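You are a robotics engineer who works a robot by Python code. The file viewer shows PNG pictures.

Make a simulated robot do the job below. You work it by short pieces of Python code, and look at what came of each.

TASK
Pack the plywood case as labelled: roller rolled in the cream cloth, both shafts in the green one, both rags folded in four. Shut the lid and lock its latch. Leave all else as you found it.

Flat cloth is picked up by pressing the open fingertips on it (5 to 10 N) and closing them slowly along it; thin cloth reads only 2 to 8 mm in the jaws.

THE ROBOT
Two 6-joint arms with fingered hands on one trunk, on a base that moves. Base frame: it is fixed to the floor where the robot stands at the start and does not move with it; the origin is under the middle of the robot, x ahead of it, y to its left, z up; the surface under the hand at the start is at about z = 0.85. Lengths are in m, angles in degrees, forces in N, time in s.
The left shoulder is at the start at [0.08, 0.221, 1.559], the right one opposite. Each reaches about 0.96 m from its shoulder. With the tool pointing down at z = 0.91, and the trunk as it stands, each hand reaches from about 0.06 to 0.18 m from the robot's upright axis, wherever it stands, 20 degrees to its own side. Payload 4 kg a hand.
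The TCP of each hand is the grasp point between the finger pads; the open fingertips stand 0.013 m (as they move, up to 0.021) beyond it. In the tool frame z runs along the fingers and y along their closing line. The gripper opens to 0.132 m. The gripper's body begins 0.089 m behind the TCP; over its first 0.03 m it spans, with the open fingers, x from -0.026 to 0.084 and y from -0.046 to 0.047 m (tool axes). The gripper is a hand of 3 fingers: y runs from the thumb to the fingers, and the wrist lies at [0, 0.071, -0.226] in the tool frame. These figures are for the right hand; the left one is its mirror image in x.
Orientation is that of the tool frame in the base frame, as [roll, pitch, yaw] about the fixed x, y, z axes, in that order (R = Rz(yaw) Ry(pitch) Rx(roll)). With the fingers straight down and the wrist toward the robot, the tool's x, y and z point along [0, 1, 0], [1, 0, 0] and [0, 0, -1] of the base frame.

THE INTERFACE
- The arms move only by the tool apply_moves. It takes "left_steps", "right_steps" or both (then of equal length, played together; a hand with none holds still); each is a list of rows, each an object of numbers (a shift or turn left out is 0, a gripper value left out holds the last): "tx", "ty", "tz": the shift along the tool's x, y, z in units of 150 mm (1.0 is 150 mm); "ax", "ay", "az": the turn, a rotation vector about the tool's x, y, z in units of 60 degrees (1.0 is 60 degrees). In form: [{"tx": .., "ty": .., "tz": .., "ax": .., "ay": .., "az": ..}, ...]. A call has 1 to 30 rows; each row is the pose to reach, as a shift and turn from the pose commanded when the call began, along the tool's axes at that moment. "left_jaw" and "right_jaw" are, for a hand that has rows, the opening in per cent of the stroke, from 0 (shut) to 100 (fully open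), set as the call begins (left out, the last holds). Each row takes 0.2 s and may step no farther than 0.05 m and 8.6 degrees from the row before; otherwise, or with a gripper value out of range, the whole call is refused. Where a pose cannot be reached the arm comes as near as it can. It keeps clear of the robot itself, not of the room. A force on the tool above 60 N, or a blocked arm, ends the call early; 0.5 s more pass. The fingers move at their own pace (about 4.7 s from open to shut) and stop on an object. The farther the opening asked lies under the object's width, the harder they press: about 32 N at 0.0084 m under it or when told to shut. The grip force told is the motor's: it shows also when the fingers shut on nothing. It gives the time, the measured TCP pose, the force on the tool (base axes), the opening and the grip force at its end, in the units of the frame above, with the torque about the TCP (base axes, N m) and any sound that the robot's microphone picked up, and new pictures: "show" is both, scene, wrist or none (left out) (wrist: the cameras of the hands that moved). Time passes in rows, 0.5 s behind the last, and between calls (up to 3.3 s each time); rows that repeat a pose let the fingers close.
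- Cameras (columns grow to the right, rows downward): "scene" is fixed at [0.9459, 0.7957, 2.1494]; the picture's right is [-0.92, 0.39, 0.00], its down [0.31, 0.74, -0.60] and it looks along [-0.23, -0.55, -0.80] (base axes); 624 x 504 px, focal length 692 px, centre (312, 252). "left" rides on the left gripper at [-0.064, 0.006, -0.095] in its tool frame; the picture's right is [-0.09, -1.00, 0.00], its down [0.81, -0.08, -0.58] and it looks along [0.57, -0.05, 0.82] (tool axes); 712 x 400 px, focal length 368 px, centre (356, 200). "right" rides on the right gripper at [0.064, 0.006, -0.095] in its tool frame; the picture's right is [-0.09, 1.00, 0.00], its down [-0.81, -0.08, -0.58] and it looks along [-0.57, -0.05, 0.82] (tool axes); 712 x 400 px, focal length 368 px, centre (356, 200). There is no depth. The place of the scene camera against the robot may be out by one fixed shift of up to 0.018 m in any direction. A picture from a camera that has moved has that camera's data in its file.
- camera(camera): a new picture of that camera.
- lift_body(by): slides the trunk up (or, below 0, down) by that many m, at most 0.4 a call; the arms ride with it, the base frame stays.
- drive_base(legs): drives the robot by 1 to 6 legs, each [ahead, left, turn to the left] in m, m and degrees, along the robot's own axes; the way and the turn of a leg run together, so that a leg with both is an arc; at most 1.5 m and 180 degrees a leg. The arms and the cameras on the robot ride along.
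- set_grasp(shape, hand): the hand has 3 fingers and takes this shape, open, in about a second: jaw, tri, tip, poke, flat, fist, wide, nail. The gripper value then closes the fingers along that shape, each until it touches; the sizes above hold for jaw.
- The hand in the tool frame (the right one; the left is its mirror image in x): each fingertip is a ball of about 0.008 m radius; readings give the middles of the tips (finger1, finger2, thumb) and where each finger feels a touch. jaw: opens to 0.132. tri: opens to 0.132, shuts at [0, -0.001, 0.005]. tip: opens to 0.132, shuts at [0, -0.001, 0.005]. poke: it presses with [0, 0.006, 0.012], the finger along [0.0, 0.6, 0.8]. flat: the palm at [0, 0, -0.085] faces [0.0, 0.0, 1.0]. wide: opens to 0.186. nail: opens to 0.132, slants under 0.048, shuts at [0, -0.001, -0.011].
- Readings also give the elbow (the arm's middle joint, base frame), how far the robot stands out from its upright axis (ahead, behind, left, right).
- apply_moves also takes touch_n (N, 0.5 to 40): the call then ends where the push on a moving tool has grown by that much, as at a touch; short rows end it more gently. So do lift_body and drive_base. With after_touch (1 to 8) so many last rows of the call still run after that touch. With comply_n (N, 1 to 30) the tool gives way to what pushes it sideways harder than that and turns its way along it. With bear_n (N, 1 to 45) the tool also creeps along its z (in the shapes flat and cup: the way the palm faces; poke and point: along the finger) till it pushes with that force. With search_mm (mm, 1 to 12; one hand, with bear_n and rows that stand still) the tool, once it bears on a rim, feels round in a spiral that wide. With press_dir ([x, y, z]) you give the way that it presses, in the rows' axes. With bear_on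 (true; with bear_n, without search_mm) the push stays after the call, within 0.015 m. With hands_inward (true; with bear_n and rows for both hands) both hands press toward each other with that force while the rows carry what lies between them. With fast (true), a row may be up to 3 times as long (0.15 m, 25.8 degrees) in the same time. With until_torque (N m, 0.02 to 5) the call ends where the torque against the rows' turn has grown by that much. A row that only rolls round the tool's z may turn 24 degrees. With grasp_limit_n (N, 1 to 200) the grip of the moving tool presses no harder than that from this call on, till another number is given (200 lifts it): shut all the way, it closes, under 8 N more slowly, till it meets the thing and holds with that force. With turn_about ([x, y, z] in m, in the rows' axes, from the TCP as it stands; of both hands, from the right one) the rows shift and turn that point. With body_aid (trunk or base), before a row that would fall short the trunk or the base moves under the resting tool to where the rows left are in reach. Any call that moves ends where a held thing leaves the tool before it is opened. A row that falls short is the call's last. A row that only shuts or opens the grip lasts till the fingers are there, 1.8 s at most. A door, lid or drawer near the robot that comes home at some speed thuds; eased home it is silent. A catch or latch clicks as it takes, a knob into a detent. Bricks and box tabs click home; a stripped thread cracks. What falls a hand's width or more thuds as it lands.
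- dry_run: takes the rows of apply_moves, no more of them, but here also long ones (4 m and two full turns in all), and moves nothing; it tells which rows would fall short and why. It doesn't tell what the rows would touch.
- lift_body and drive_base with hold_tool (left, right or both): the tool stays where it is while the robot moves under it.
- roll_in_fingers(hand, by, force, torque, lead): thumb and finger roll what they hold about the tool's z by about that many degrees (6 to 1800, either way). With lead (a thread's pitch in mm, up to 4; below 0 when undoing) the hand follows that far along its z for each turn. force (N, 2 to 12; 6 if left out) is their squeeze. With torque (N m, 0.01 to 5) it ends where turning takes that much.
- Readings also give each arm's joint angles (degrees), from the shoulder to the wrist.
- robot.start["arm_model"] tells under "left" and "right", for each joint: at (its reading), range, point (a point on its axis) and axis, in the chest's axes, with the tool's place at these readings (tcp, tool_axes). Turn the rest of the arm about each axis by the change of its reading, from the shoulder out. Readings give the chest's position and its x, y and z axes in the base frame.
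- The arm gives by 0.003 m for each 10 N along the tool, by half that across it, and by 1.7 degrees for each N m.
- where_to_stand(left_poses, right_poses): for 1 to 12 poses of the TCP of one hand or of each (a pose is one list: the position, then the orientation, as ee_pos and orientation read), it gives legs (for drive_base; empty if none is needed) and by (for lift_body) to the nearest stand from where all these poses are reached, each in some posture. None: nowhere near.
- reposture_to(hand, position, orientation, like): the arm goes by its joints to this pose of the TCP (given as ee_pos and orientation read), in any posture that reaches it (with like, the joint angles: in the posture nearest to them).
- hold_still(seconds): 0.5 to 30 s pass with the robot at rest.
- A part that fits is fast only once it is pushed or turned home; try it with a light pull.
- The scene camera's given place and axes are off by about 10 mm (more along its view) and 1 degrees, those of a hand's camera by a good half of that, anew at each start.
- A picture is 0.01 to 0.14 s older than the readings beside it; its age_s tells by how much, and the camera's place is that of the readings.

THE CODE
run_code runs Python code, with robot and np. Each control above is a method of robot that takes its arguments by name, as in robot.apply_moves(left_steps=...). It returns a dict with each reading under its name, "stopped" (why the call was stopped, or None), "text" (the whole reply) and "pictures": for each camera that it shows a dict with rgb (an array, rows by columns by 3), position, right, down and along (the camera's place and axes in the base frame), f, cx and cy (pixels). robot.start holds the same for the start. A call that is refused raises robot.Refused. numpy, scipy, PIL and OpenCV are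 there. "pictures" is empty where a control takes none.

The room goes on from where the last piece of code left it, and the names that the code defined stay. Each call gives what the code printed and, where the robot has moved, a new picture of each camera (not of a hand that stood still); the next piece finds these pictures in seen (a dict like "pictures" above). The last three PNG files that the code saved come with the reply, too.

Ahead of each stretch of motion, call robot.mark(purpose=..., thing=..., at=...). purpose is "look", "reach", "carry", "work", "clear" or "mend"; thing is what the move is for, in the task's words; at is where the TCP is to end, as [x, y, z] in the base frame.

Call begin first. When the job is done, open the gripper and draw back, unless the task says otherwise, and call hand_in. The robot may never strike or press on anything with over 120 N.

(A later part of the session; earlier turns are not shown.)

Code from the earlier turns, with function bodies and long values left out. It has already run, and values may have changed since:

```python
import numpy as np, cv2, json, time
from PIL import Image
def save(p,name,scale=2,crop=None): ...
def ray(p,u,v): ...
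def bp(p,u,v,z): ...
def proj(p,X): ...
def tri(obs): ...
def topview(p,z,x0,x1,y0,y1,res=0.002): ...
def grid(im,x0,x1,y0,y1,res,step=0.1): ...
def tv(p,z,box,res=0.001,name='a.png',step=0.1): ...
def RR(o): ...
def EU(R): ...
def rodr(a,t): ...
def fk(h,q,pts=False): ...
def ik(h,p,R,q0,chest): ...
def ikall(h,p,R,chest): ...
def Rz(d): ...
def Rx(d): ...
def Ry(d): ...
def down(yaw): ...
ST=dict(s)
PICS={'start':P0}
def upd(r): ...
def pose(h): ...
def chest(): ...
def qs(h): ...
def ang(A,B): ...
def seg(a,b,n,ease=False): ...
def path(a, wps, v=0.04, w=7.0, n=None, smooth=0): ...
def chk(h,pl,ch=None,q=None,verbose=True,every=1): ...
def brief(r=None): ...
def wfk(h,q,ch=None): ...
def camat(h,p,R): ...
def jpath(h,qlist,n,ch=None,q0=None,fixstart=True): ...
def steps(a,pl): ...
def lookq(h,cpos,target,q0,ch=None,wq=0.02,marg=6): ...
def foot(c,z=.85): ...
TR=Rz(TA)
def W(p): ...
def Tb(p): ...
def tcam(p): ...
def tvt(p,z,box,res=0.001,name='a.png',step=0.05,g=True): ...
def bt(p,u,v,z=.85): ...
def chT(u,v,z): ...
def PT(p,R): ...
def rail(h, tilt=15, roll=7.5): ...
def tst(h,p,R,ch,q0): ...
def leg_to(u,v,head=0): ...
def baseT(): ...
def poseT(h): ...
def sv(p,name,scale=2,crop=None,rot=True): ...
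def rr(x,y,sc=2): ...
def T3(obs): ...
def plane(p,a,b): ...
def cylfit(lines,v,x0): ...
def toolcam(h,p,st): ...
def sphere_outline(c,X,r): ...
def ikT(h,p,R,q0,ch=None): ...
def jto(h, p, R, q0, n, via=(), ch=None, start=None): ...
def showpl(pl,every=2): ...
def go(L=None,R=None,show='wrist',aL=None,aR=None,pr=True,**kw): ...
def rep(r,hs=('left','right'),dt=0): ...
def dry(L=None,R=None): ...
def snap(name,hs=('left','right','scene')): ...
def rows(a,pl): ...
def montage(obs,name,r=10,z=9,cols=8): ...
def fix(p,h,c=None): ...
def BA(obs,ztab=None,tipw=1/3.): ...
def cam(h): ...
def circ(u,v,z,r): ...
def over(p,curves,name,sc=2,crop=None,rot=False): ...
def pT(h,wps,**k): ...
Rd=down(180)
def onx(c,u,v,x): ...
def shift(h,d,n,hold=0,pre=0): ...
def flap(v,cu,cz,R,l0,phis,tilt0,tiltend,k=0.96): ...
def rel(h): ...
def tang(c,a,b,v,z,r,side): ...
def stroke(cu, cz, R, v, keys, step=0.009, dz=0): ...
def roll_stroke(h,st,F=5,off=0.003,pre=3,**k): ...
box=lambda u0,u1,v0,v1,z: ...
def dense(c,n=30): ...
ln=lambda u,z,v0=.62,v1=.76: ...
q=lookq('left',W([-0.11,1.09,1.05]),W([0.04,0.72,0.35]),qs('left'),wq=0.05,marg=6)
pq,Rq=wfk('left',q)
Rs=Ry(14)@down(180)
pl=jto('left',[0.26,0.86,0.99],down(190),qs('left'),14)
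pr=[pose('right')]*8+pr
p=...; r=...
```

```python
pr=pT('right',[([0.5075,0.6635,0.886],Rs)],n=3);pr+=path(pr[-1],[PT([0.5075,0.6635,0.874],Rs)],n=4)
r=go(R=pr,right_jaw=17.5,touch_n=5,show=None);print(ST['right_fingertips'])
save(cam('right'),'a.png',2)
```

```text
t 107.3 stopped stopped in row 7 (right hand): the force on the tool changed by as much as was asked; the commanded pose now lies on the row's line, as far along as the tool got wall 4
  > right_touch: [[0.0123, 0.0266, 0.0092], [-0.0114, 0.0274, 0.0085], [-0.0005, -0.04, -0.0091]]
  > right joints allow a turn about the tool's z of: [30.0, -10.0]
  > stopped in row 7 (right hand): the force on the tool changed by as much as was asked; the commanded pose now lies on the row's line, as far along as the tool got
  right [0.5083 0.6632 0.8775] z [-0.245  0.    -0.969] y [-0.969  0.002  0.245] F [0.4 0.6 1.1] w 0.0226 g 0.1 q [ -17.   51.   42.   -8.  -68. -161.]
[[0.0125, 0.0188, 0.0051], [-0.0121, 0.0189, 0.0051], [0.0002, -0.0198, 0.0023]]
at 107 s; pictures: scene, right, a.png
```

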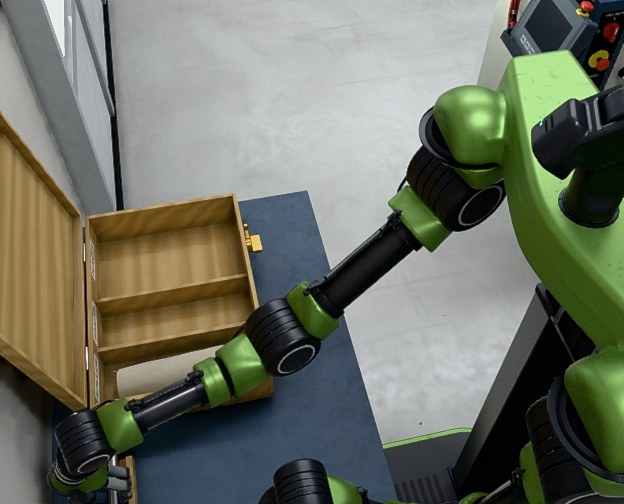

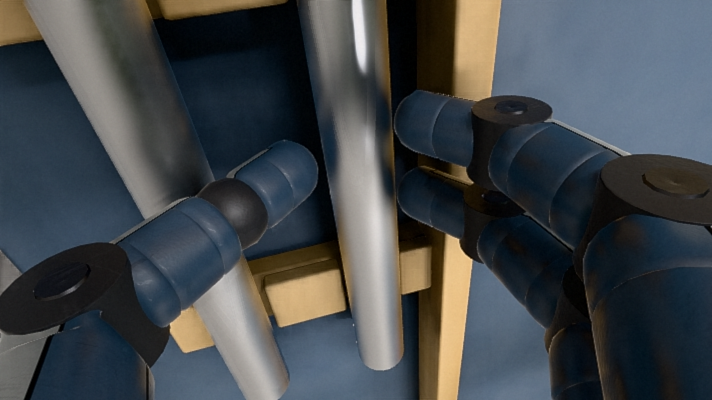

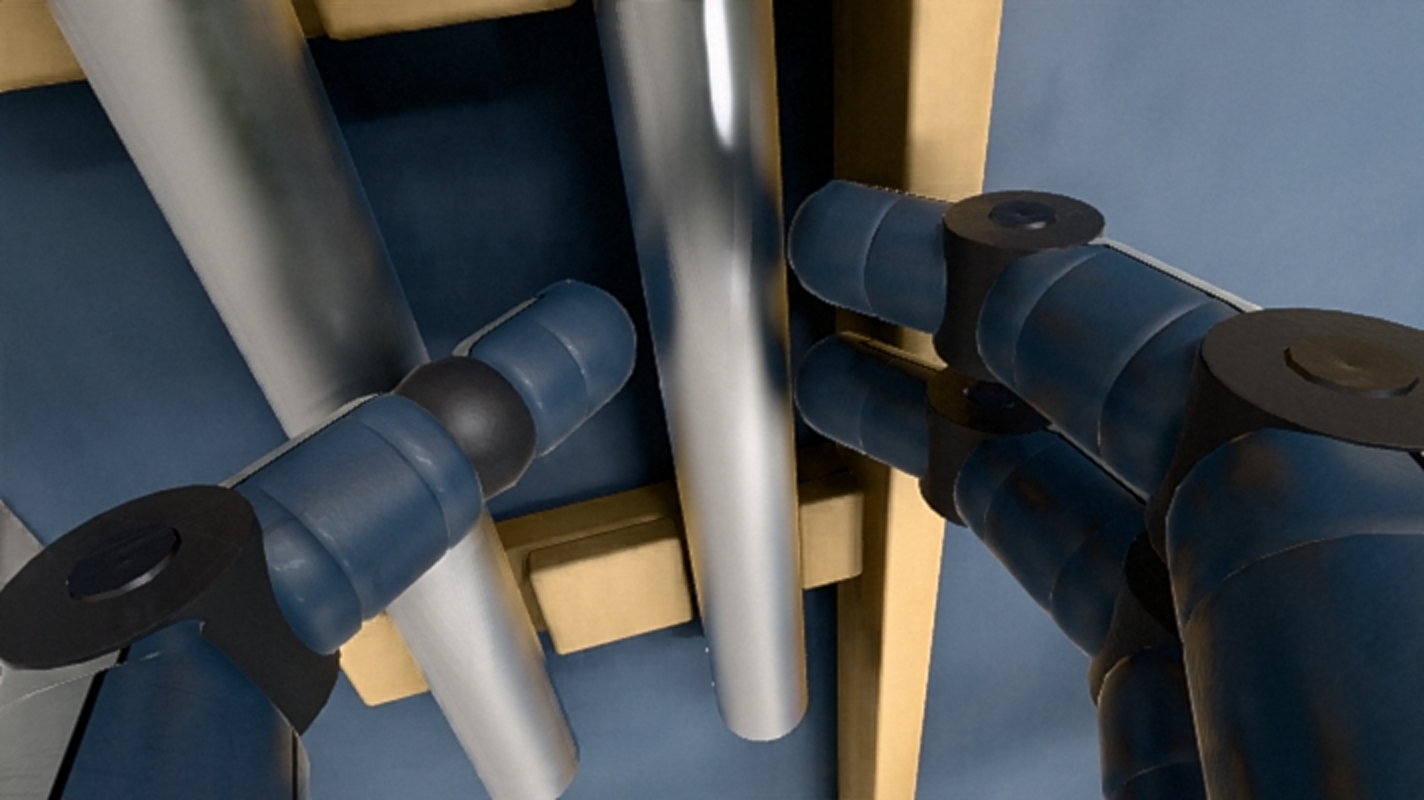

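```python
p,R=poseT('right')
pr=[PT(p,R)]+pT('right',[(p+[0,0,-0.002],R)],n=2);pr+=[pr[-1]]*2
r=go(R=pr,right_jaw=2,show=None);print(ST['right_fingertips'])
p,R=poseT('right')
robot.mark(purpose='carry',thing='near shaft',at=W([0.144,0.982,0.865]).tolist())
pr=pT('right',[(p+[0,0,0.008],R)],n=2);pr+=path(pr[-1],[PT(p+[0,0,0.03],R)],n=3)
r=go(R=pr);print(ST['right_fingertips'],ST['right_moment'])
```

```text
t 109.2 stopped None wall 3
  > left_mean force: [0.28, -0.41, -0.24]
  > right_mean force: [0.6, -0.07, 2.15]
  > right_touch: [[0.0121, 0.0102, 0.0042], [-0.0123, 0.0115, 0.0051], [-0.0007, -0.0077, 0.0039]]
  > right joints allow a turn about the tool's z of: [30.0, -10.0]
  right [0.5072 0.6631 0.8763] z [-0.247  0.002 -0.969] y [-0.969  0.001  0.247] F [ 0.5 -0.   2.8] w 0.0167 g 32.2 q [ -17.   50.   42.   -8.  -68. -161.]
[[0.0114, 0.0153, 0.0033], [-0.0112, 0.0147, 0.0052], [0.0009, -0.0141, 0.0009]]
t 110.7 stopped None wall 4
  > right_touch: [[0.0116, 0.0107, 0.0055], [-0.0118, 0.0101, 0.0052], [0.0007, -0.0086, 0.0043]]
  > right joints allow a turn about the tool's z of: [40.0, -10.0]
  right [0.5071 0.6629 0.9046] z [-0.247  0.    -0.969] y [-0.969  0.002  0.247] F [-0.4  0.3 -4.8] w 0.0164 g 31.7 q [ -17.   50.   47.   -8.  -73. -162.]
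[[0.012, 0.0152, 0.0055], [-0.0112, 0.0147, 0.0052], [-0.0004, -0.0138, 0.0033]] [-0.07, -0.05, -0.02]
at 111 s; pictures: scene, right
```

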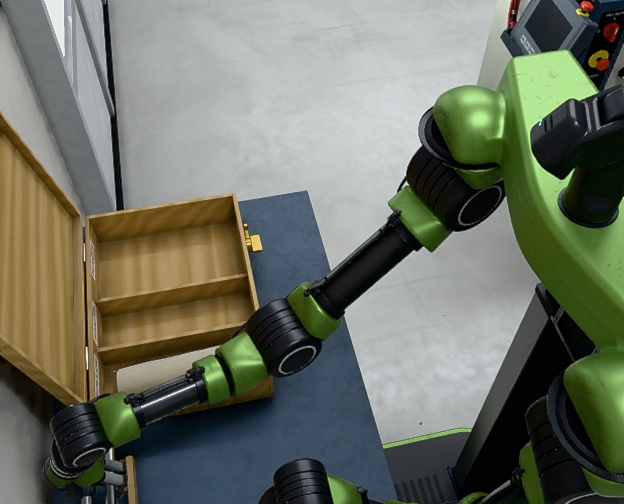

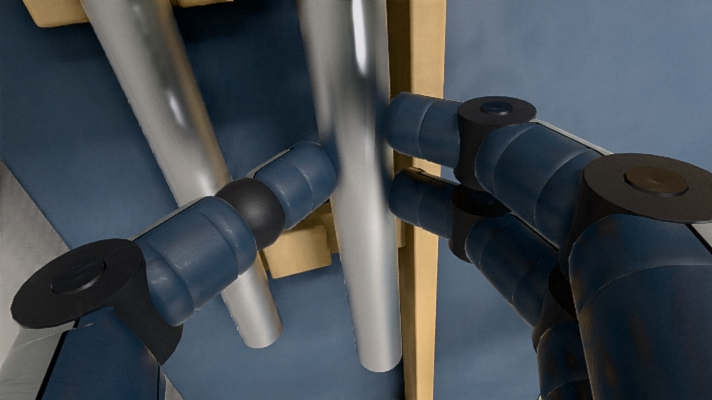

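```python
p,R=poseT('right')
pr=pT('right',[([0.47,0.66,0.97],Ry(8)@down(180)),([0.36,0.60,1.0],down(180)),([0.265,0.585,0.995],down(180))],n=12,smooth=2);pr+=[pr[-1]]*8
Rf=Ry(-7)@down(180)
pl=[pose('left')]*5+pT('left',[([0.46,0.79,0.96],Ry(-7)@down(184)),([0.545,0.68,0.925],Rf),([0.555,0.6625,0.902],Rf)],n=15,smooth=2)
chk('right',pr);chk('left',pl+path(pl[-1],[PT([0.557,0.6625,0.873],Rf)],n=2))
robot.mark(purpose='reach',thing='far shaft',at=W([0.557,0.6625,0.874]).tolist())
if dry(pl,pr):
    r=go(pl,pr,left_jaw=22);p=snap('s15');print(ST['left_fingertips'])
    over(p['left'],[circ(.557,v,.87,.0098) for v in(.6625,.567)]+[ln(.481,.876)],'a.png')
```

```text
right n 20 bad [] qend [ -19.   10.  130.  -13. -101. -167.] min [ -19.   10.   57.  -13. -101. -168.] max [ -17.   47.  130.   -8.  -77. -162.]
left n 22 bad [] qend [ -23.   48.   42.  -22.  -47. -149.] min [ -23.    7.   42.  -22. -101. -166.] max [ -11.   48.  132.  -13.  -47. -149.]
t 116.0 stopped None wall 12
  > right_touch: [[0.0121, 0.0097, 0.005], [-0.0123, 0.0099, 0.0048], [-0.0001, -0.0094, 0.0032]]
  > left joints allow a turn about the tool's z of: [10.0, -40.0]
  > right joints allow a turn about the tool's z of: [40.0, 0.0]
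  left [0.5553 0.6616 0.9018] z [ 0.12  -0.002 -0.993] y [-0.993 -0.002 -0.12 ] F [-0.   0.1 -0.6] w 0.0291 g 0.1 q [ -23.   46.   51.  -20.  -54. -152.]
  right [0.2654 0.5837 0.9952] z [-0.     0.003 -1.   ] y [-1.    -0.002  0.   ] F [-0.8  0.2 -5. ] w 0.0164 g 31.5 q [ -19.    9.  131.  -12. -101. -167.]
[[-0.0114, 0.0231, 0.0047], [0.0123, 0.0238, 0.0061], [-0.0004, -0.0238, 0.0038]]
at 116 s; pictures: scene, right, left, a.png
```

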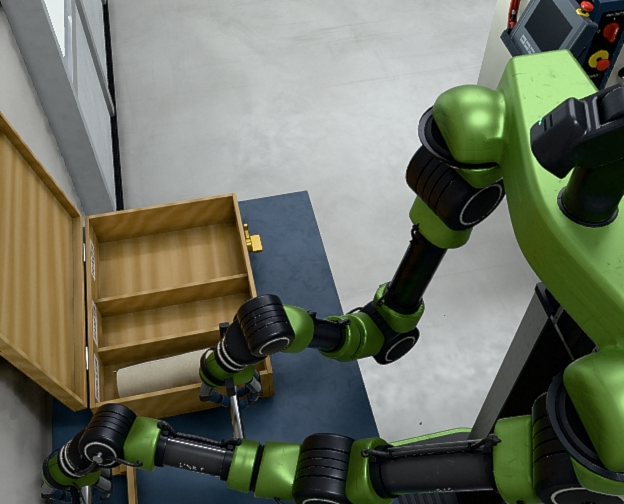

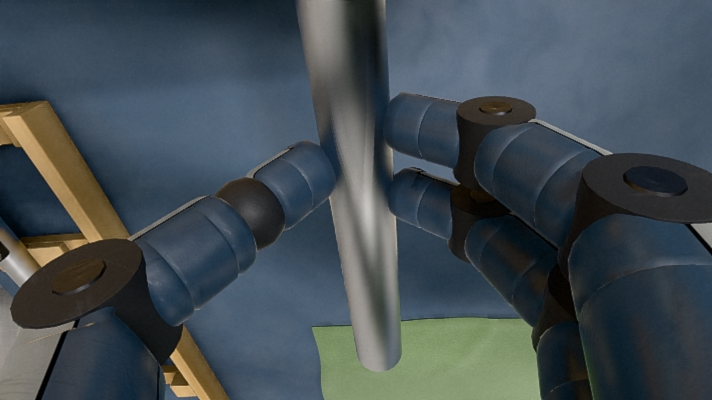

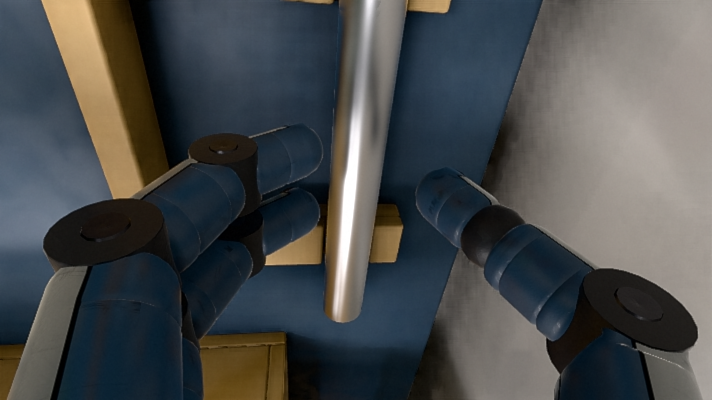

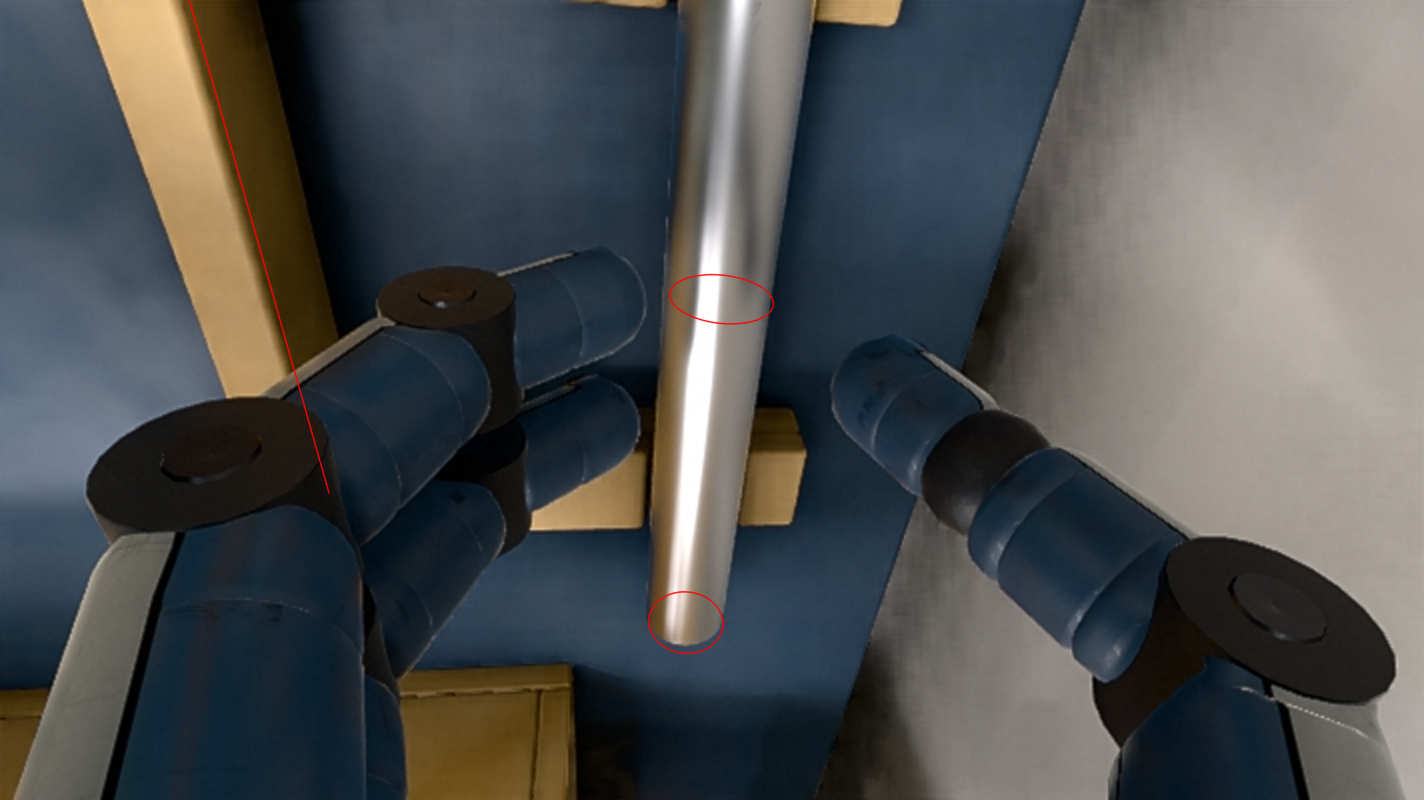

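```python
pl=pT('left',[([0.5555,0.664,0.8742],Rf)],n=4)
r=go(pl,show=None)
r=go([pose('left')]*4,left_jaw=2,show=None);print(ST['left_fingertips'])
p,R=poseT('left')
robot.mark(purpose='carry',thing='both shafts',at=W([0.184,0.982,0.865]).tolist())
pl=pT('left',[(p+[0,0,0.01],R)],n=2);pl+=path(pl[-1],[PT(p+[0,0,0.035],R)],n=2)
pl+=path(pl[-1],[PT([0.51,0.72,0.94],Rf),PT([0.39,0.85,0.945],down(182))],n=11,smooth=2)
chk('left',pl)
if dry(pl): r=go(pl);print(ST['left_fingertips'],ST['left_moment'])
```

```text
t 117.2 stopped None wall 2
  > right_touch: [[0.0127, 0.0095, 0.0056], [-0.0106, 0.0087, 0.0057], [-0.0002, -0.0092, 0.0047]]
  > left joints allow a turn about the tool's z of: [10.0, -40.0]
  left [0.5555 0.6642 0.8746] z [ 0.12  -0.002 -0.993] y [-0.993 -0.002 -0.12 ] F [-0.1  0.2 -0.5] w 0.0291 g 0.1 q [ -23.   46.   46.  -22.  -50. -150.]
t 119.5 stopped None wall 5
  > left_mean force: [-0.19, 0.17, -0.47]
  > left_touch: [[-0.0125, 0.0113, 0.0052], [0.0119, 0.0106, 0.0048], [0.0, -0.0082, 0.0026]]
  > right_mean force: [-0.75, 0.31, -5.19]
  > right_touch: [[0.0118, 0.0091, 0.0055], [-0.0108, 0.0088, 0.0053], [0.0009, -0.0095, 0.0047]]
  > left joints allow a turn about the tool's z of: [10.0, -40.0]
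  left [0.5555 0.6642 0.8738] z [ 0.12  -0.002 -0.993] y [-0.993 -0.002 -0.12 ] F [-0.8  0.3 -1.2] w 0.0161 g 31.8 q [ -23.   46.   46.  -22.  -50. -150.]
[[-0.013, 0.0154, 0.0053], [0.0121, 0.0157, 0.0067], [-0.0004, -0.014, 0.0017]]
left n 15 bad [] qend [  -8.   19.  106.   -6.  -85. -172.] min [ -22.   19.   44.  -21.  -85. -172.] max [  -8.   47.  106.   -6.  -49. -150.]
t 123.8 stopped None wall 9
  > left_touch: [[-0.0112, 0.0104, 0.0048], [0.0127, 0.0091, 0.0057], [-0.0005, -0.0093, 0.0029]]
  > right_touch: [[0.013, 0.0085, 0.0048], [-0.0106, 0.0095, 0.006], [-0.0002, -0.0095, 0.0055]]
  > left joints allow a turn about the tool's z of: [0.0, -80.0]
  left [0.3902 0.8513 0.9453] z [ 0.005  0.002 -1.   ] y [-0.999 -0.031 -0.005] F [ 0.2  0.1 -5.1] w 0.0155 g 31.7 q [  -8.   18.  107.   -6.  -85. -172.]
[[-0.0128, 0.0148, 0.0051], [0.0119, 0.0146, 0.0061], [-0.0001, -0.015, 0.0031]] [-0.02, 0.03, 0.0]
at 124 s; pictures: scene, left
```

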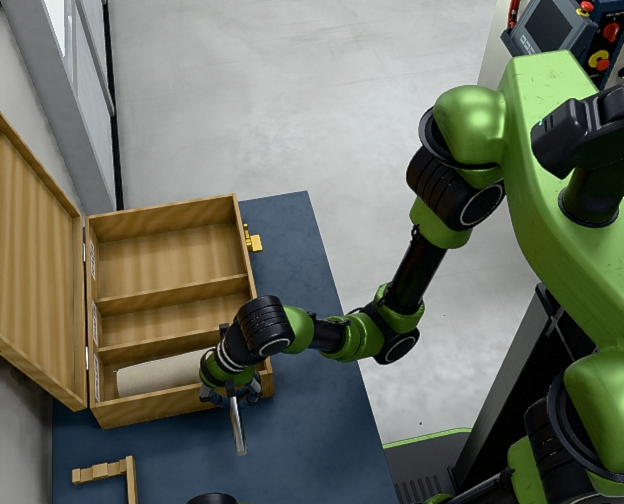

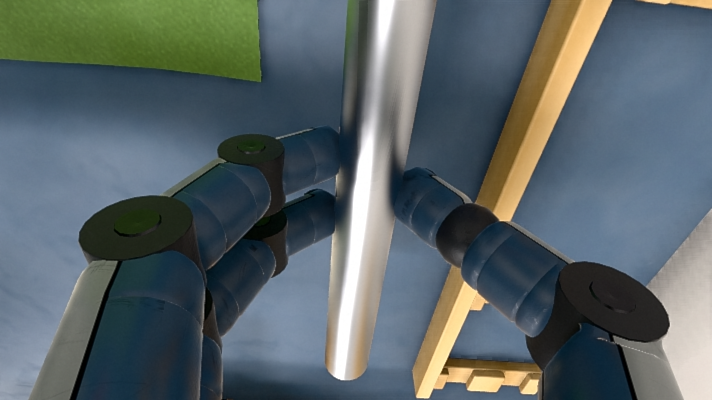

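```python
r=upd(robot.drive_base(legs=[leg_to(-0.335,0.985)]));rep(r);print(baseT())
pr=pT('right',[([0.138,0.975,0.915],Rd),([0.138,0.984,0.876],Rd)],n=8,smooth=1)
robot.mark(purpose='carry',thing='first shaft',at=W([0.138,0.984,0.867]).tolist())
if dry(R=pr):
    r=go(R=pr,show=None);p=snap('s16')
    tvt(p['left'],.852,(0,0.36,0.82,1.15),0.0005,'a.png',0.05)
```

```text
t 125.8 stopped None wall 0
  > left_touch: [[-0.0107, 0.0106, 0.0048], [0.0119, 0.0106, 0.0057], [-0.0002, -0.0095, 0.0034]]
  > right_touch: [[0.0117, 0.0098, 0.0048], [-0.0105, 0.0085, 0.0044], [-0.0001, -0.009, 0.0042]]
  left [0.2718 1.1435 0.9447] z [ 0.005 -0.002 -1.   ] y [-1.    -0.017 -0.005] F [ 0.2  0.3 -5.1] w 0.0155 g 32.4 q [  -8.   19.  106.   -6.  -85. -172.]
  right [0.1433 0.879  0.9951] z [-0.  0. -1.] y [-1.    0.01  0.  ] F [-0.8  0.8 -4.6] w 0.0161 g 32.4 q [ -19.    9.  130.  -12. -101. -167.]
[-0.3371  0.985  -0.6   ]
t 128.0 stopped None wall 4
  > left_touch: [[-0.0118, 0.0099, 0.0054], [0.0124, 0.0099, 0.0054], [0.0, -0.0095, 0.003]]
  > right_touch: [[0.0116, 0.0096, 0.0047], [-0.011, 0.0098, 0.0043], [-0.0007, -0.0085, 0.0046]]
  > right joints allow a turn about the tool's z of: [60.0, -20.0]
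  right [0.1381 0.9814 0.8759] z [-0.005 -0.002 -1.   ] y [-1.     0.003  0.005] F [-0.7  0.4 -5.1] w 0.0161 g 31.6 q [ -34.    5.  113.  -21.  -83. -150.]
at 128 s; pictures: scene, right, left, a.png
```

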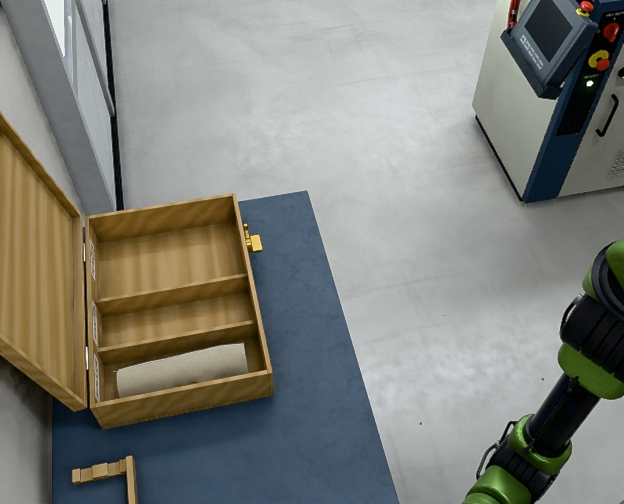

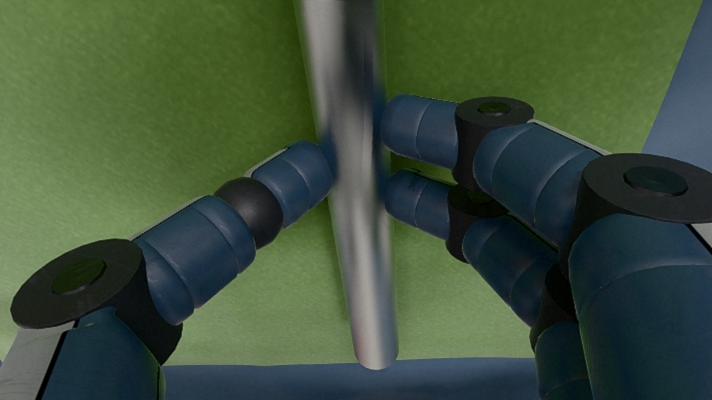

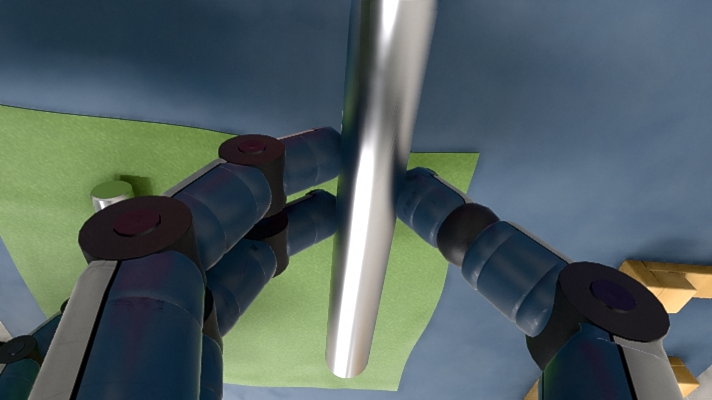

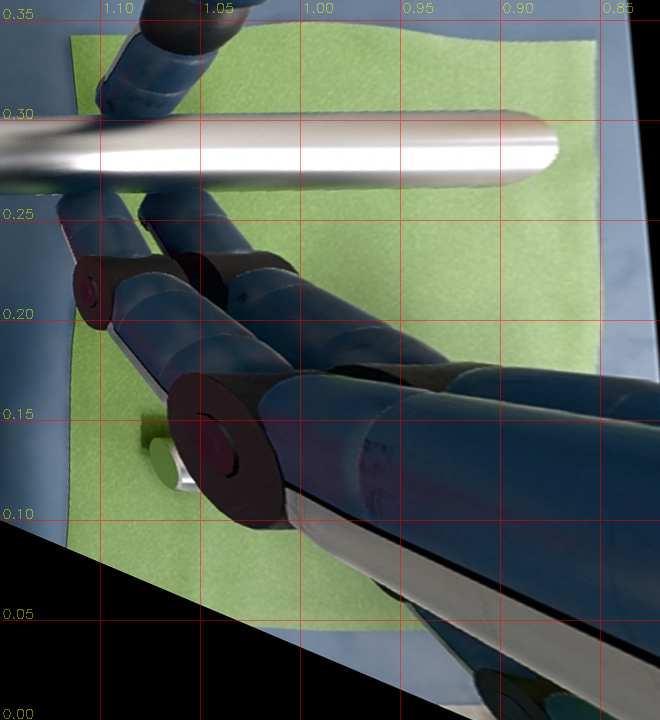

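```python
pr=pT('right',[([0.138,0.984,0.8635],Rd)],n=5)
r=go(R=pr,touch_n=4,show=None)
p,R=poseT('right')
robot.mark(purpose='clear',thing='first shaft',at=W([0.07,0.86,0.93]).tolist())
pr=[PT(p+[0,0,0.0005],R)]*3+pT('right',[(p+[0,0,0.03],R)],n=3)
r=go(R=pr,right_jaw=21,show=None)
pr=pT('right',[([0.09,0.90,0.935],down(176)),([0.075,0.84,0.94],down(172))],n=7,smooth=1);pr+=[pr[-1]]*5
pl=[pose('left')]*3+pT('left',[([0.19,1.01,0.915],Rd),([0.181,0.985,0.877],Rd)],n=9,smooth=1)
chk('left',pl);chk('right',pr)
robot.mark(purpose='carry',thing='second shaft',at=W([0.181,0.985,0.867]).tolist())
if dry(pl,pr):
    r=go(pl,pr);p=snap('s17')
    tvt(p['right'],.862,(0,0.36,0.82,1.15),0.0005,'a.png',0.05)
    over(p['left'],[circ(.138,v,.862,.0098) for v in(.889,.984)],'b.png')
```

```text
t 129.6 stopped stopped in row 5 (right hand): the force on the tool changed by as much as was asked; the commanded pose now lies on the row's line, as far along as the tool got wall 12
  > left_touch: [[-0.0118, 0.0099, 0.0052], [0.0115, 0.0103, 0.0047], [-0.0004, -0.0101, 0.0031]]
  > right_touch: [[0.0122, 0.0104, 0.0051], [-0.0108, 0.0088, 0.0053], [0.0008, -0.0088, 0.004]]
  > right joints allow a turn about the tool's z of: [60.0, -20.0]
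  > stopped in row 5 (right hand): the force on the tool changed by as much as was asked; the commanded pose now lies on the row's line, as far along as the tool got
  right [0.1382 0.9836 0.8681] z [ 0.004  0.007 -1.   ] y [-1.     0.002 -0.003] F [-0.   0.2 -2.3] w 0.0164 g 31.9 q [ -35.    4.  112.  -21.  -82. -149.]
t 132.2 stopped None wall 17
  > left_touch: [[-0.0122, 0.0087, 0.0037], [0.0118, 0.0088, 0.0035], [0.0004, -0.0113, 0.0032]]
  > right joints allow a turn about the tool's z of: [60.0, -20.0]
  right [0.138  0.9832 0.8981] z [ 0.005  0.007 -1.   ] y [-1.     0.002 -0.005] F [-0.2  0.4 -0.3] w 0.0276 g 0.0 q [ -35.    6.  115.  -21.  -86. -151.]
left n 12 bad [] qend [ -31.   10.  106.  -20.  -81. -152.] min [ -31.   10.  106.  -20.  -86. -172.] max [  -8.   19.  110.   -6.  -81. -152.]
right n 12 bad [] qend [ -18.   -7.  137.  -16.  -93. -161.] min [ -33.   -7.  119.  -21.  -93. -161.] max [ -18.    4.  137.  -16.  -88. -152.]
t 135.3 stopped None wall 8
  > left_touch: [[-0.0114, 0.0096, 0.0027], [0.0122, 0.0094, 0.0038], [-0.0006, -0.0114, 0.0032]]
  > left joints allow a turn about the tool's z of: [20.0, -60.0]
  > right joints allow a turn about the tool's z of: [50.0, -10.0]
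  left [0.1804 0.9845 0.8769] z [-0.002 -0.002 -1.   ] y [-1.     0.     0.002] F [ 0.3 -0.2 -4.5] w 0.0152 g 32.1 q [ -31.   10.  107.  -20.  -81. -152.]
  right [0.0757 0.8397 0.9403] z [ 0.     0.002 -1.   ] y [-0.991  0.132  0.   ] F [-0.2  0.3  0.2] w 0.0276 g 0.2 q [ -19.   -7.  138.  -16.  -93. -161.]
at 135 s; pictures: scene, right, left, a.png, b.png
```

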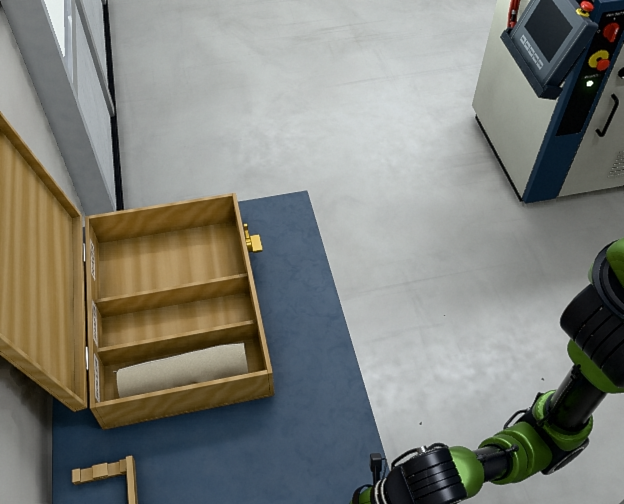

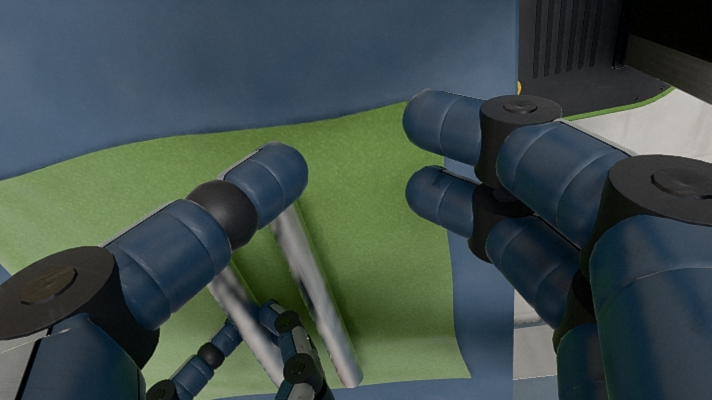

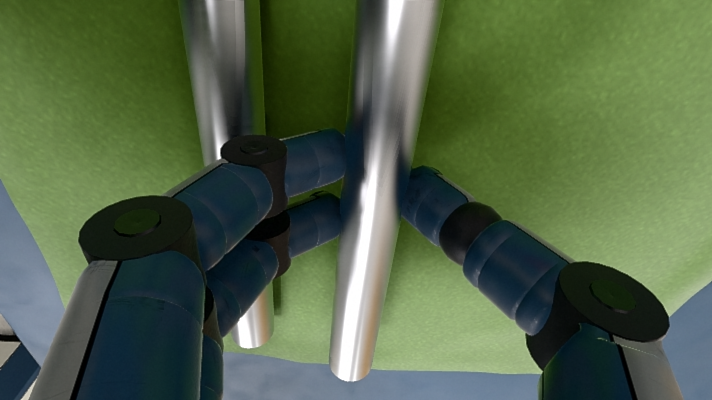

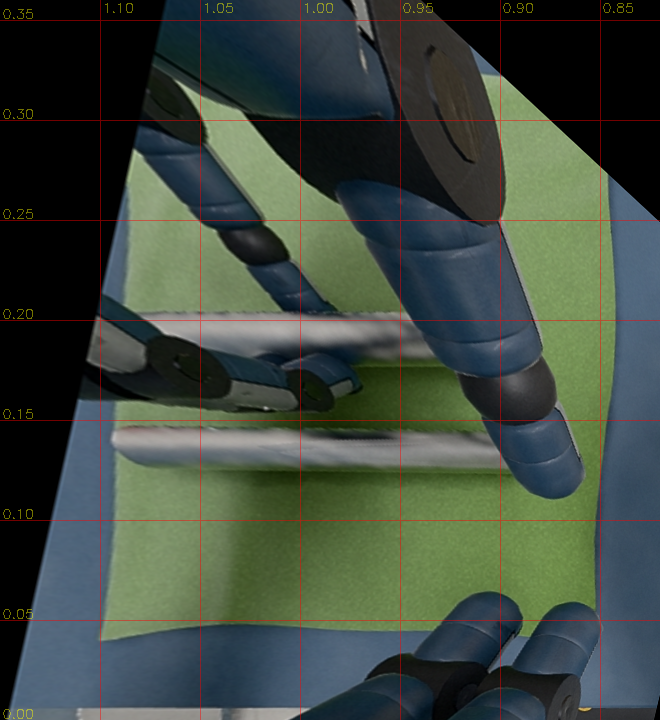

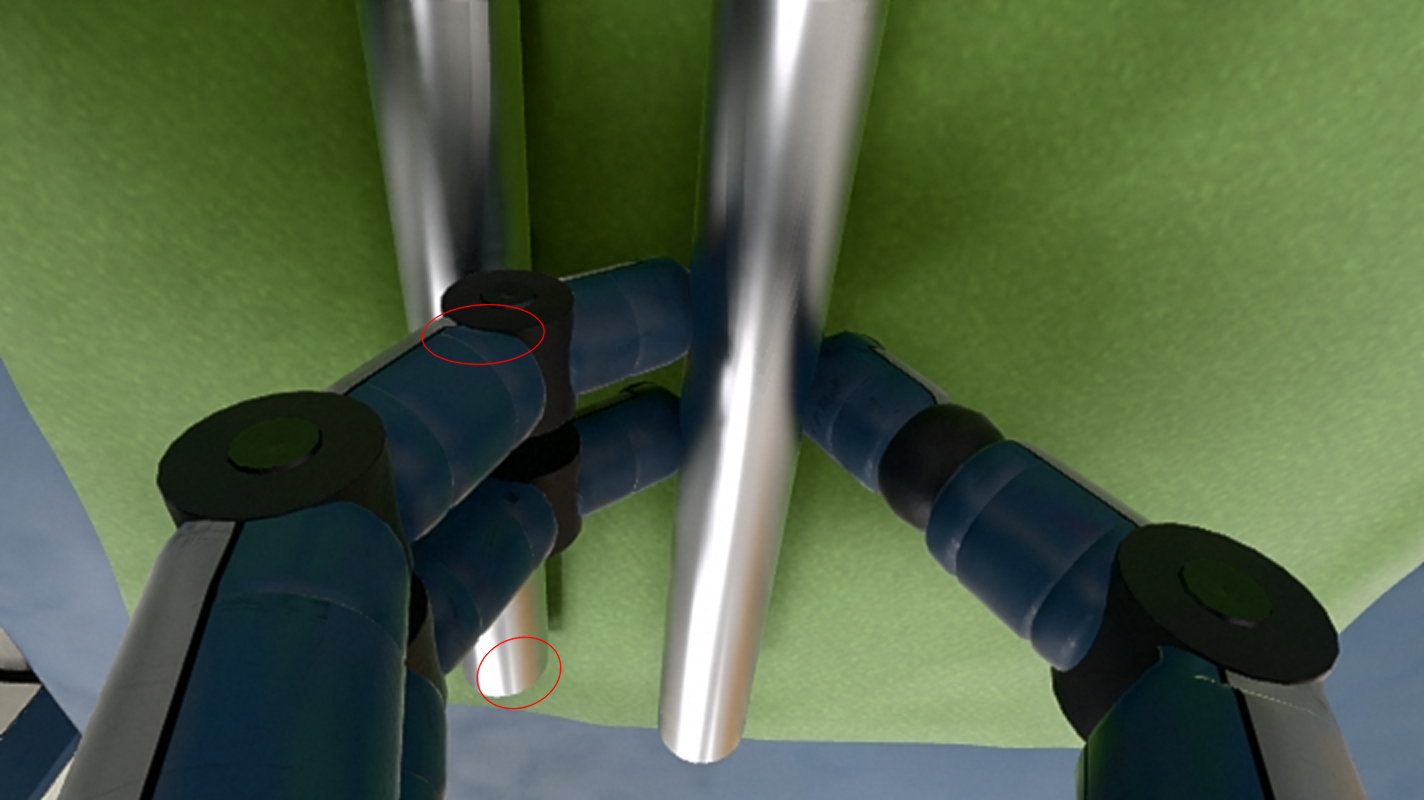

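```python
pl=pT('left',[([0.178,0.9855,0.8645],Rd)],n=5)
r=go(pl,touch_n=4,show=None)
p,R=poseT('left')
robot.mark(purpose='clear',thing='second shaft',at=W(p+[0,0,0.035]).tolist())
pl=[PT(p+[0.001,0,0.0005],R)]*3+pT('left',[(p+[0.001,0,0.035],R)],n=3)
r=go(pl,left_jaw=19,show=None)
p=snap('s18');Rc=p['right']
im=topview(tcam(PICS['s17']['right']),.852,0,0.12,0.82,1.15,0.0005).astype(int);m=(im[...,1]>im[...,2]+15)
Image.fromarray(im.astype(np.uint8)).save('b.png')
for v in(.91,.95,.985,1.03,1.06,1.09):
    col=m[:,int((1.15-v)/.0005)];print(v,0.12-np.nonzero(col)[0].max()*.0005)
over(p['left'],[circ(u,v,.862,.0098) for v in(.889,.984) for u in(.135,.178)],'a.png')
```

```text
t 136.8 stopped None wall 7
  > left_touch: [[-0.0118, 0.0094, 0.0036], [0.012, 0.009, 0.0041], [0.0002, -0.0107, 0.0034]]
  > left joints allow a turn about the tool's z of: [20.0, -70.0]
  left [0.1781 0.9853 0.8656] z [-0.    -0.003 -1.   ] y [-1. -0.  0.] F [ 1.2 -0.3 -2.6] w 0.0155 g 32.0 q [ -31.    9.  106.  -20.  -80. -151.]
t 138.6 stopped None wall 11
  > left joints allow a turn about the tool's z of: [20.0, -60.0]
  left [0.1794 0.985  0.9002] z [ 0.002 -0.003 -1.   ] y [-1.    -0.    -0.002] F [-0.3 -0.2 -0.2] w 0.0257 g 0.0 q [ -31.   11.  109.  -20.  -85. -153.]
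0.91 0.0645
0.95 0.044
0.985 0.0445
1.03 0.047
1.06 0.047
1.09 0.0435
at 139 s; pictures: scene, left, b.png, a.png
```

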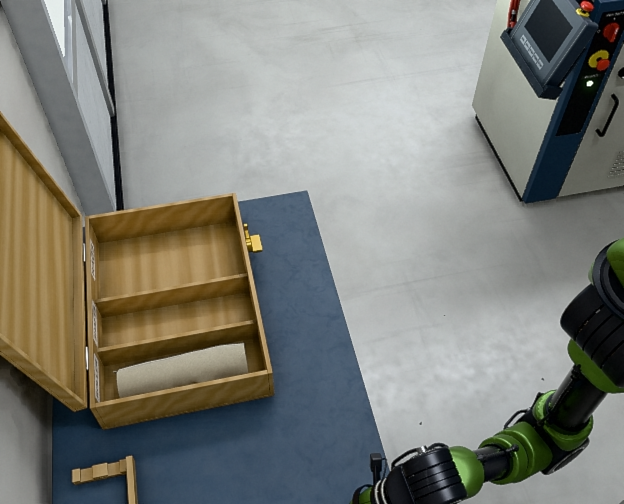

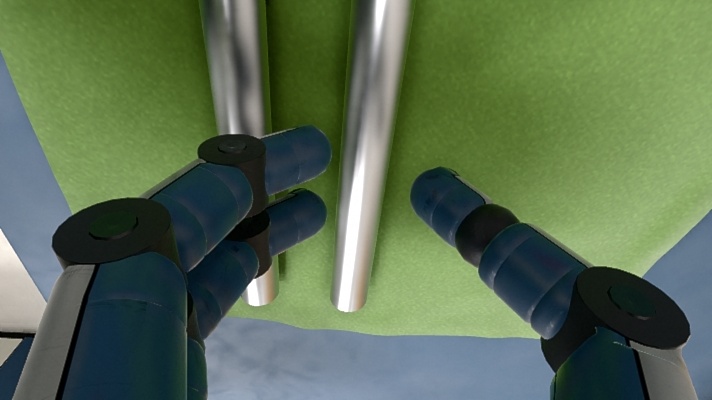

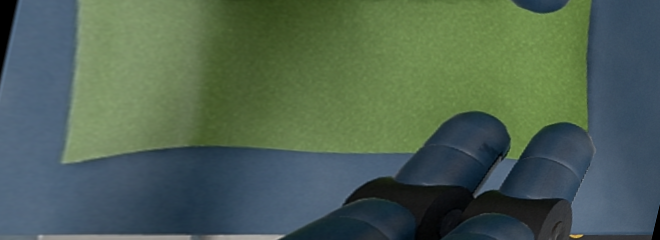

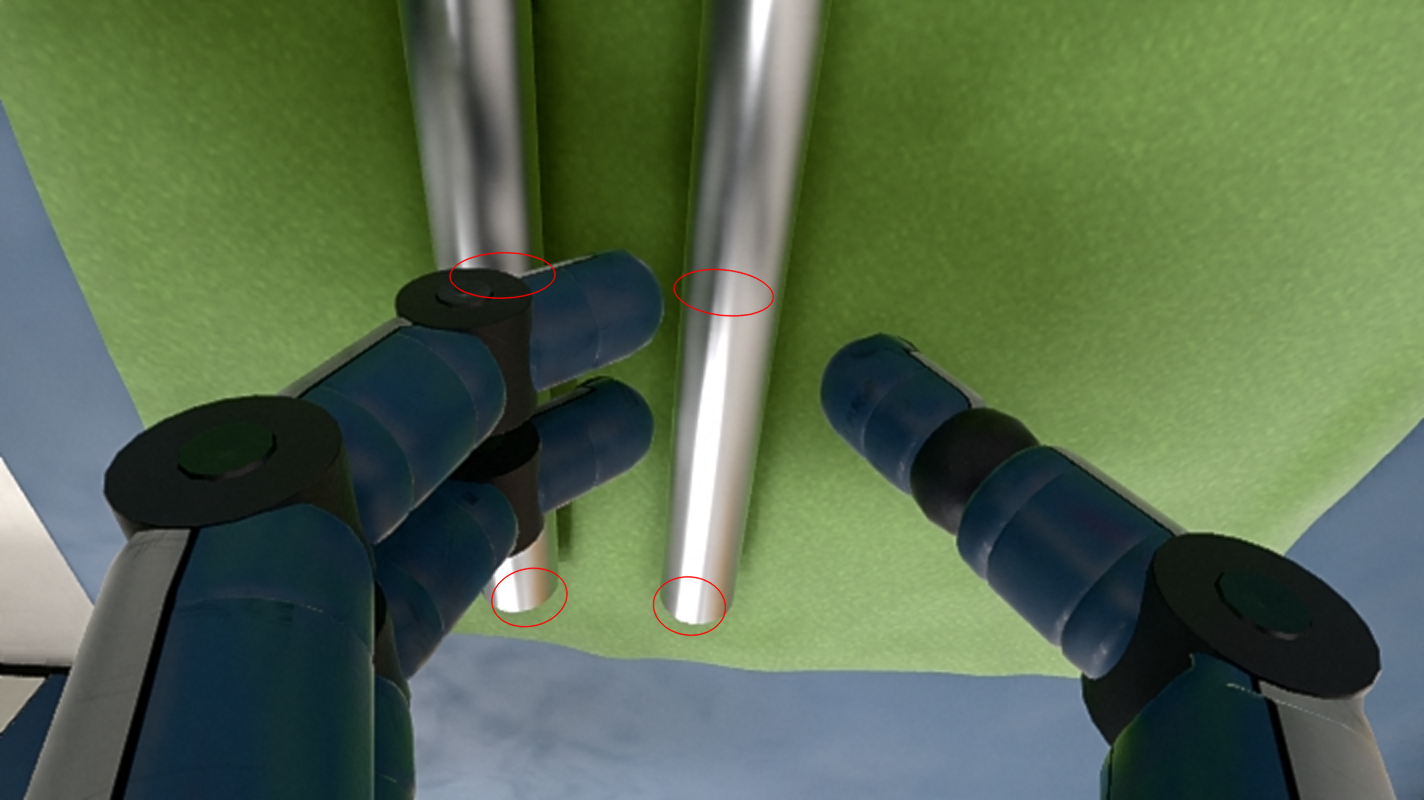

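```python
pl=pT('left',[([0.11,1.04,0.905],Rd),([0.073,1.061,0.89],Rd)],n=6,smooth=1);pl+=path(pl[-1],[PT([0.073,1.061,0.867],Rd)],n=3)
pr=pT('right',[([0.069,0.908,0.89],Rd)],n=6);pr+=path(pr[-1],[PT([0.069,0.908,0.867],Rd)],n=3)
robot.mark(purpose='reach',thing='green cloth',at=W([0.073,1.061,0.864]).tolist())
if dry(pl,pr):
    r=go(pl,pr,show=None)
    r=go([pose('left')]*3,[pose('right')]*3,bear_n=7,show=None)
```

```text
t 140.9 stopped None wall 5
  > left joints allow a turn about the tool's z of: [10.0, -60.0]
  > right joints allow a turn about the tool's z of: [60.0, -10.0]
  left [0.0731 1.0616 0.8671] z [ 0.002  0.005 -1.   ] y [-1.     0.    -0.002] F [-0.4 -0.1  0.1] w 0.0257 g 0.1 q [ -29.  -10.  127.  -19.  -81. -154.]
  right [0.0689 0.908  0.8667] z [-0.005 -0.002 -1.   ] y [-1.     0.007  0.005] F [-0.3 -0.4  0.1] w 0.0276 g 0.1 q [ -30.  -10.  127.  -19.  -81. -153.]
t 142.1 stopped None wall 8
  > left_mean force: [-0.5, 0.22, 5.23]
  > right_mean force: [-0.62, -0.52, 5.58]
  > left joints allow a turn about the tool's z of: [10.0, -60.0]
  > right joints allow a turn about the tool's z of: [60.0, -10.0]
  left [0.073  1.0615 0.8652] z [ 0.007  0.003 -1.   ] y [-1.     0.    -0.007] F [-0.7  0.1  8.3] w 0.026 g 0.0 q [ -29.  -10.  126.  -19.  -80. -153.]
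  right [0.0689 0.9082 0.8646] z [-0.003  0.002 -1.   ] y [-1.     0.007  0.003] F [-0.7  0.8  8.9] w 0.0282 g 0.0 q [ -30.  -10.  126.  -19.  -81. -153.]
at 142 s; pictures: scene, right, left
```

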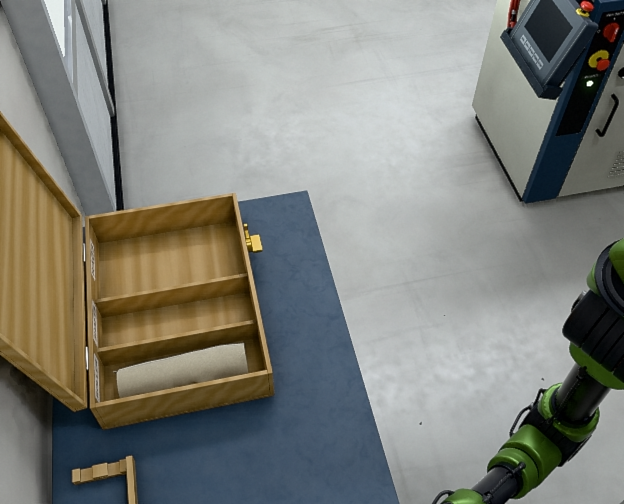

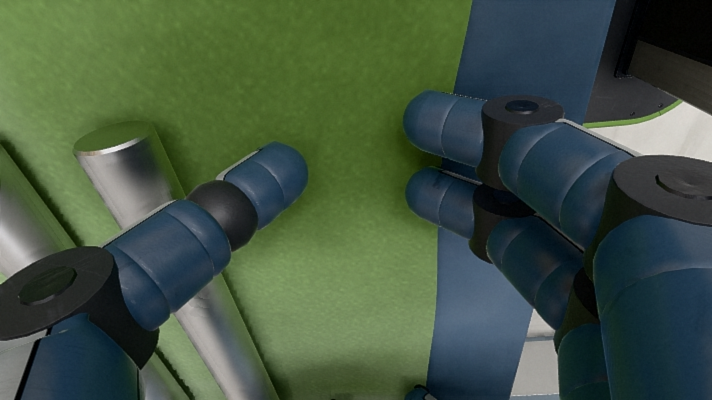

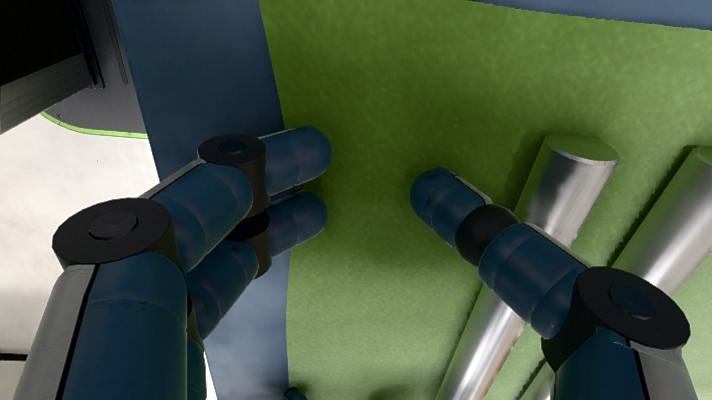

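```python
robot.mark(purpose='work',thing='green cloth',at=W([0.085,1.061,0.864]).tolist())
r=go(shift('left',[0.012,0,0],4,3),shift('right',[0.0125,0,0],4,3),bear_n=7,left_jaw=0,right_jaw=0)
print(ST['left_fingertips'],ST['right_fingertips'])
p=snap('s19');over(p['left'],[circ(u,v,.862,.0098) for v in(1.08,) for u in(.132,.1795)],'a.png')
```

```text
t 144.1 stopped None wall 20
  > left_mean force: [-0.49, -0.51, 7.62]
  > right_mean force: [0.68, 0.59, 7.77]
  > left joints allow a turn about the tool's z of: [10.0, -60.0]
  > right joints allow a turn about the tool's z of: [60.0, -10.0]
  left [0.0862 1.0605 0.8656] z [ 0.007  0.004 -1.   ] y [-1.    -0.002 -0.007] F [-0.2 -2.8  5.4] w 0.0 g 32.4 q [ -28.   -9.  125.  -18.  -80. -154.]
  right [0.0829 0.9088 0.8649] z [ 0.002 -0.004 -1.   ] y [-1.     0.007 -0.002] F [0.3 2.1 7.3] w 0.0 g 32.0 q [ -29.   -8.  125.  -18.  -80. -154.]
[[-0.0115, 0.0045, 0.0046], [0.0111, 0.0043, 0.0043], [-0.0001, -0.006, 0.0034]] [[0.0122, 0.0025, 0.0054], [-0.0123, 0.0047, 0.005], [0.0002, -0.0055, 0.0041]]
at 144 s; pictures: scene, right, left, a.png
```

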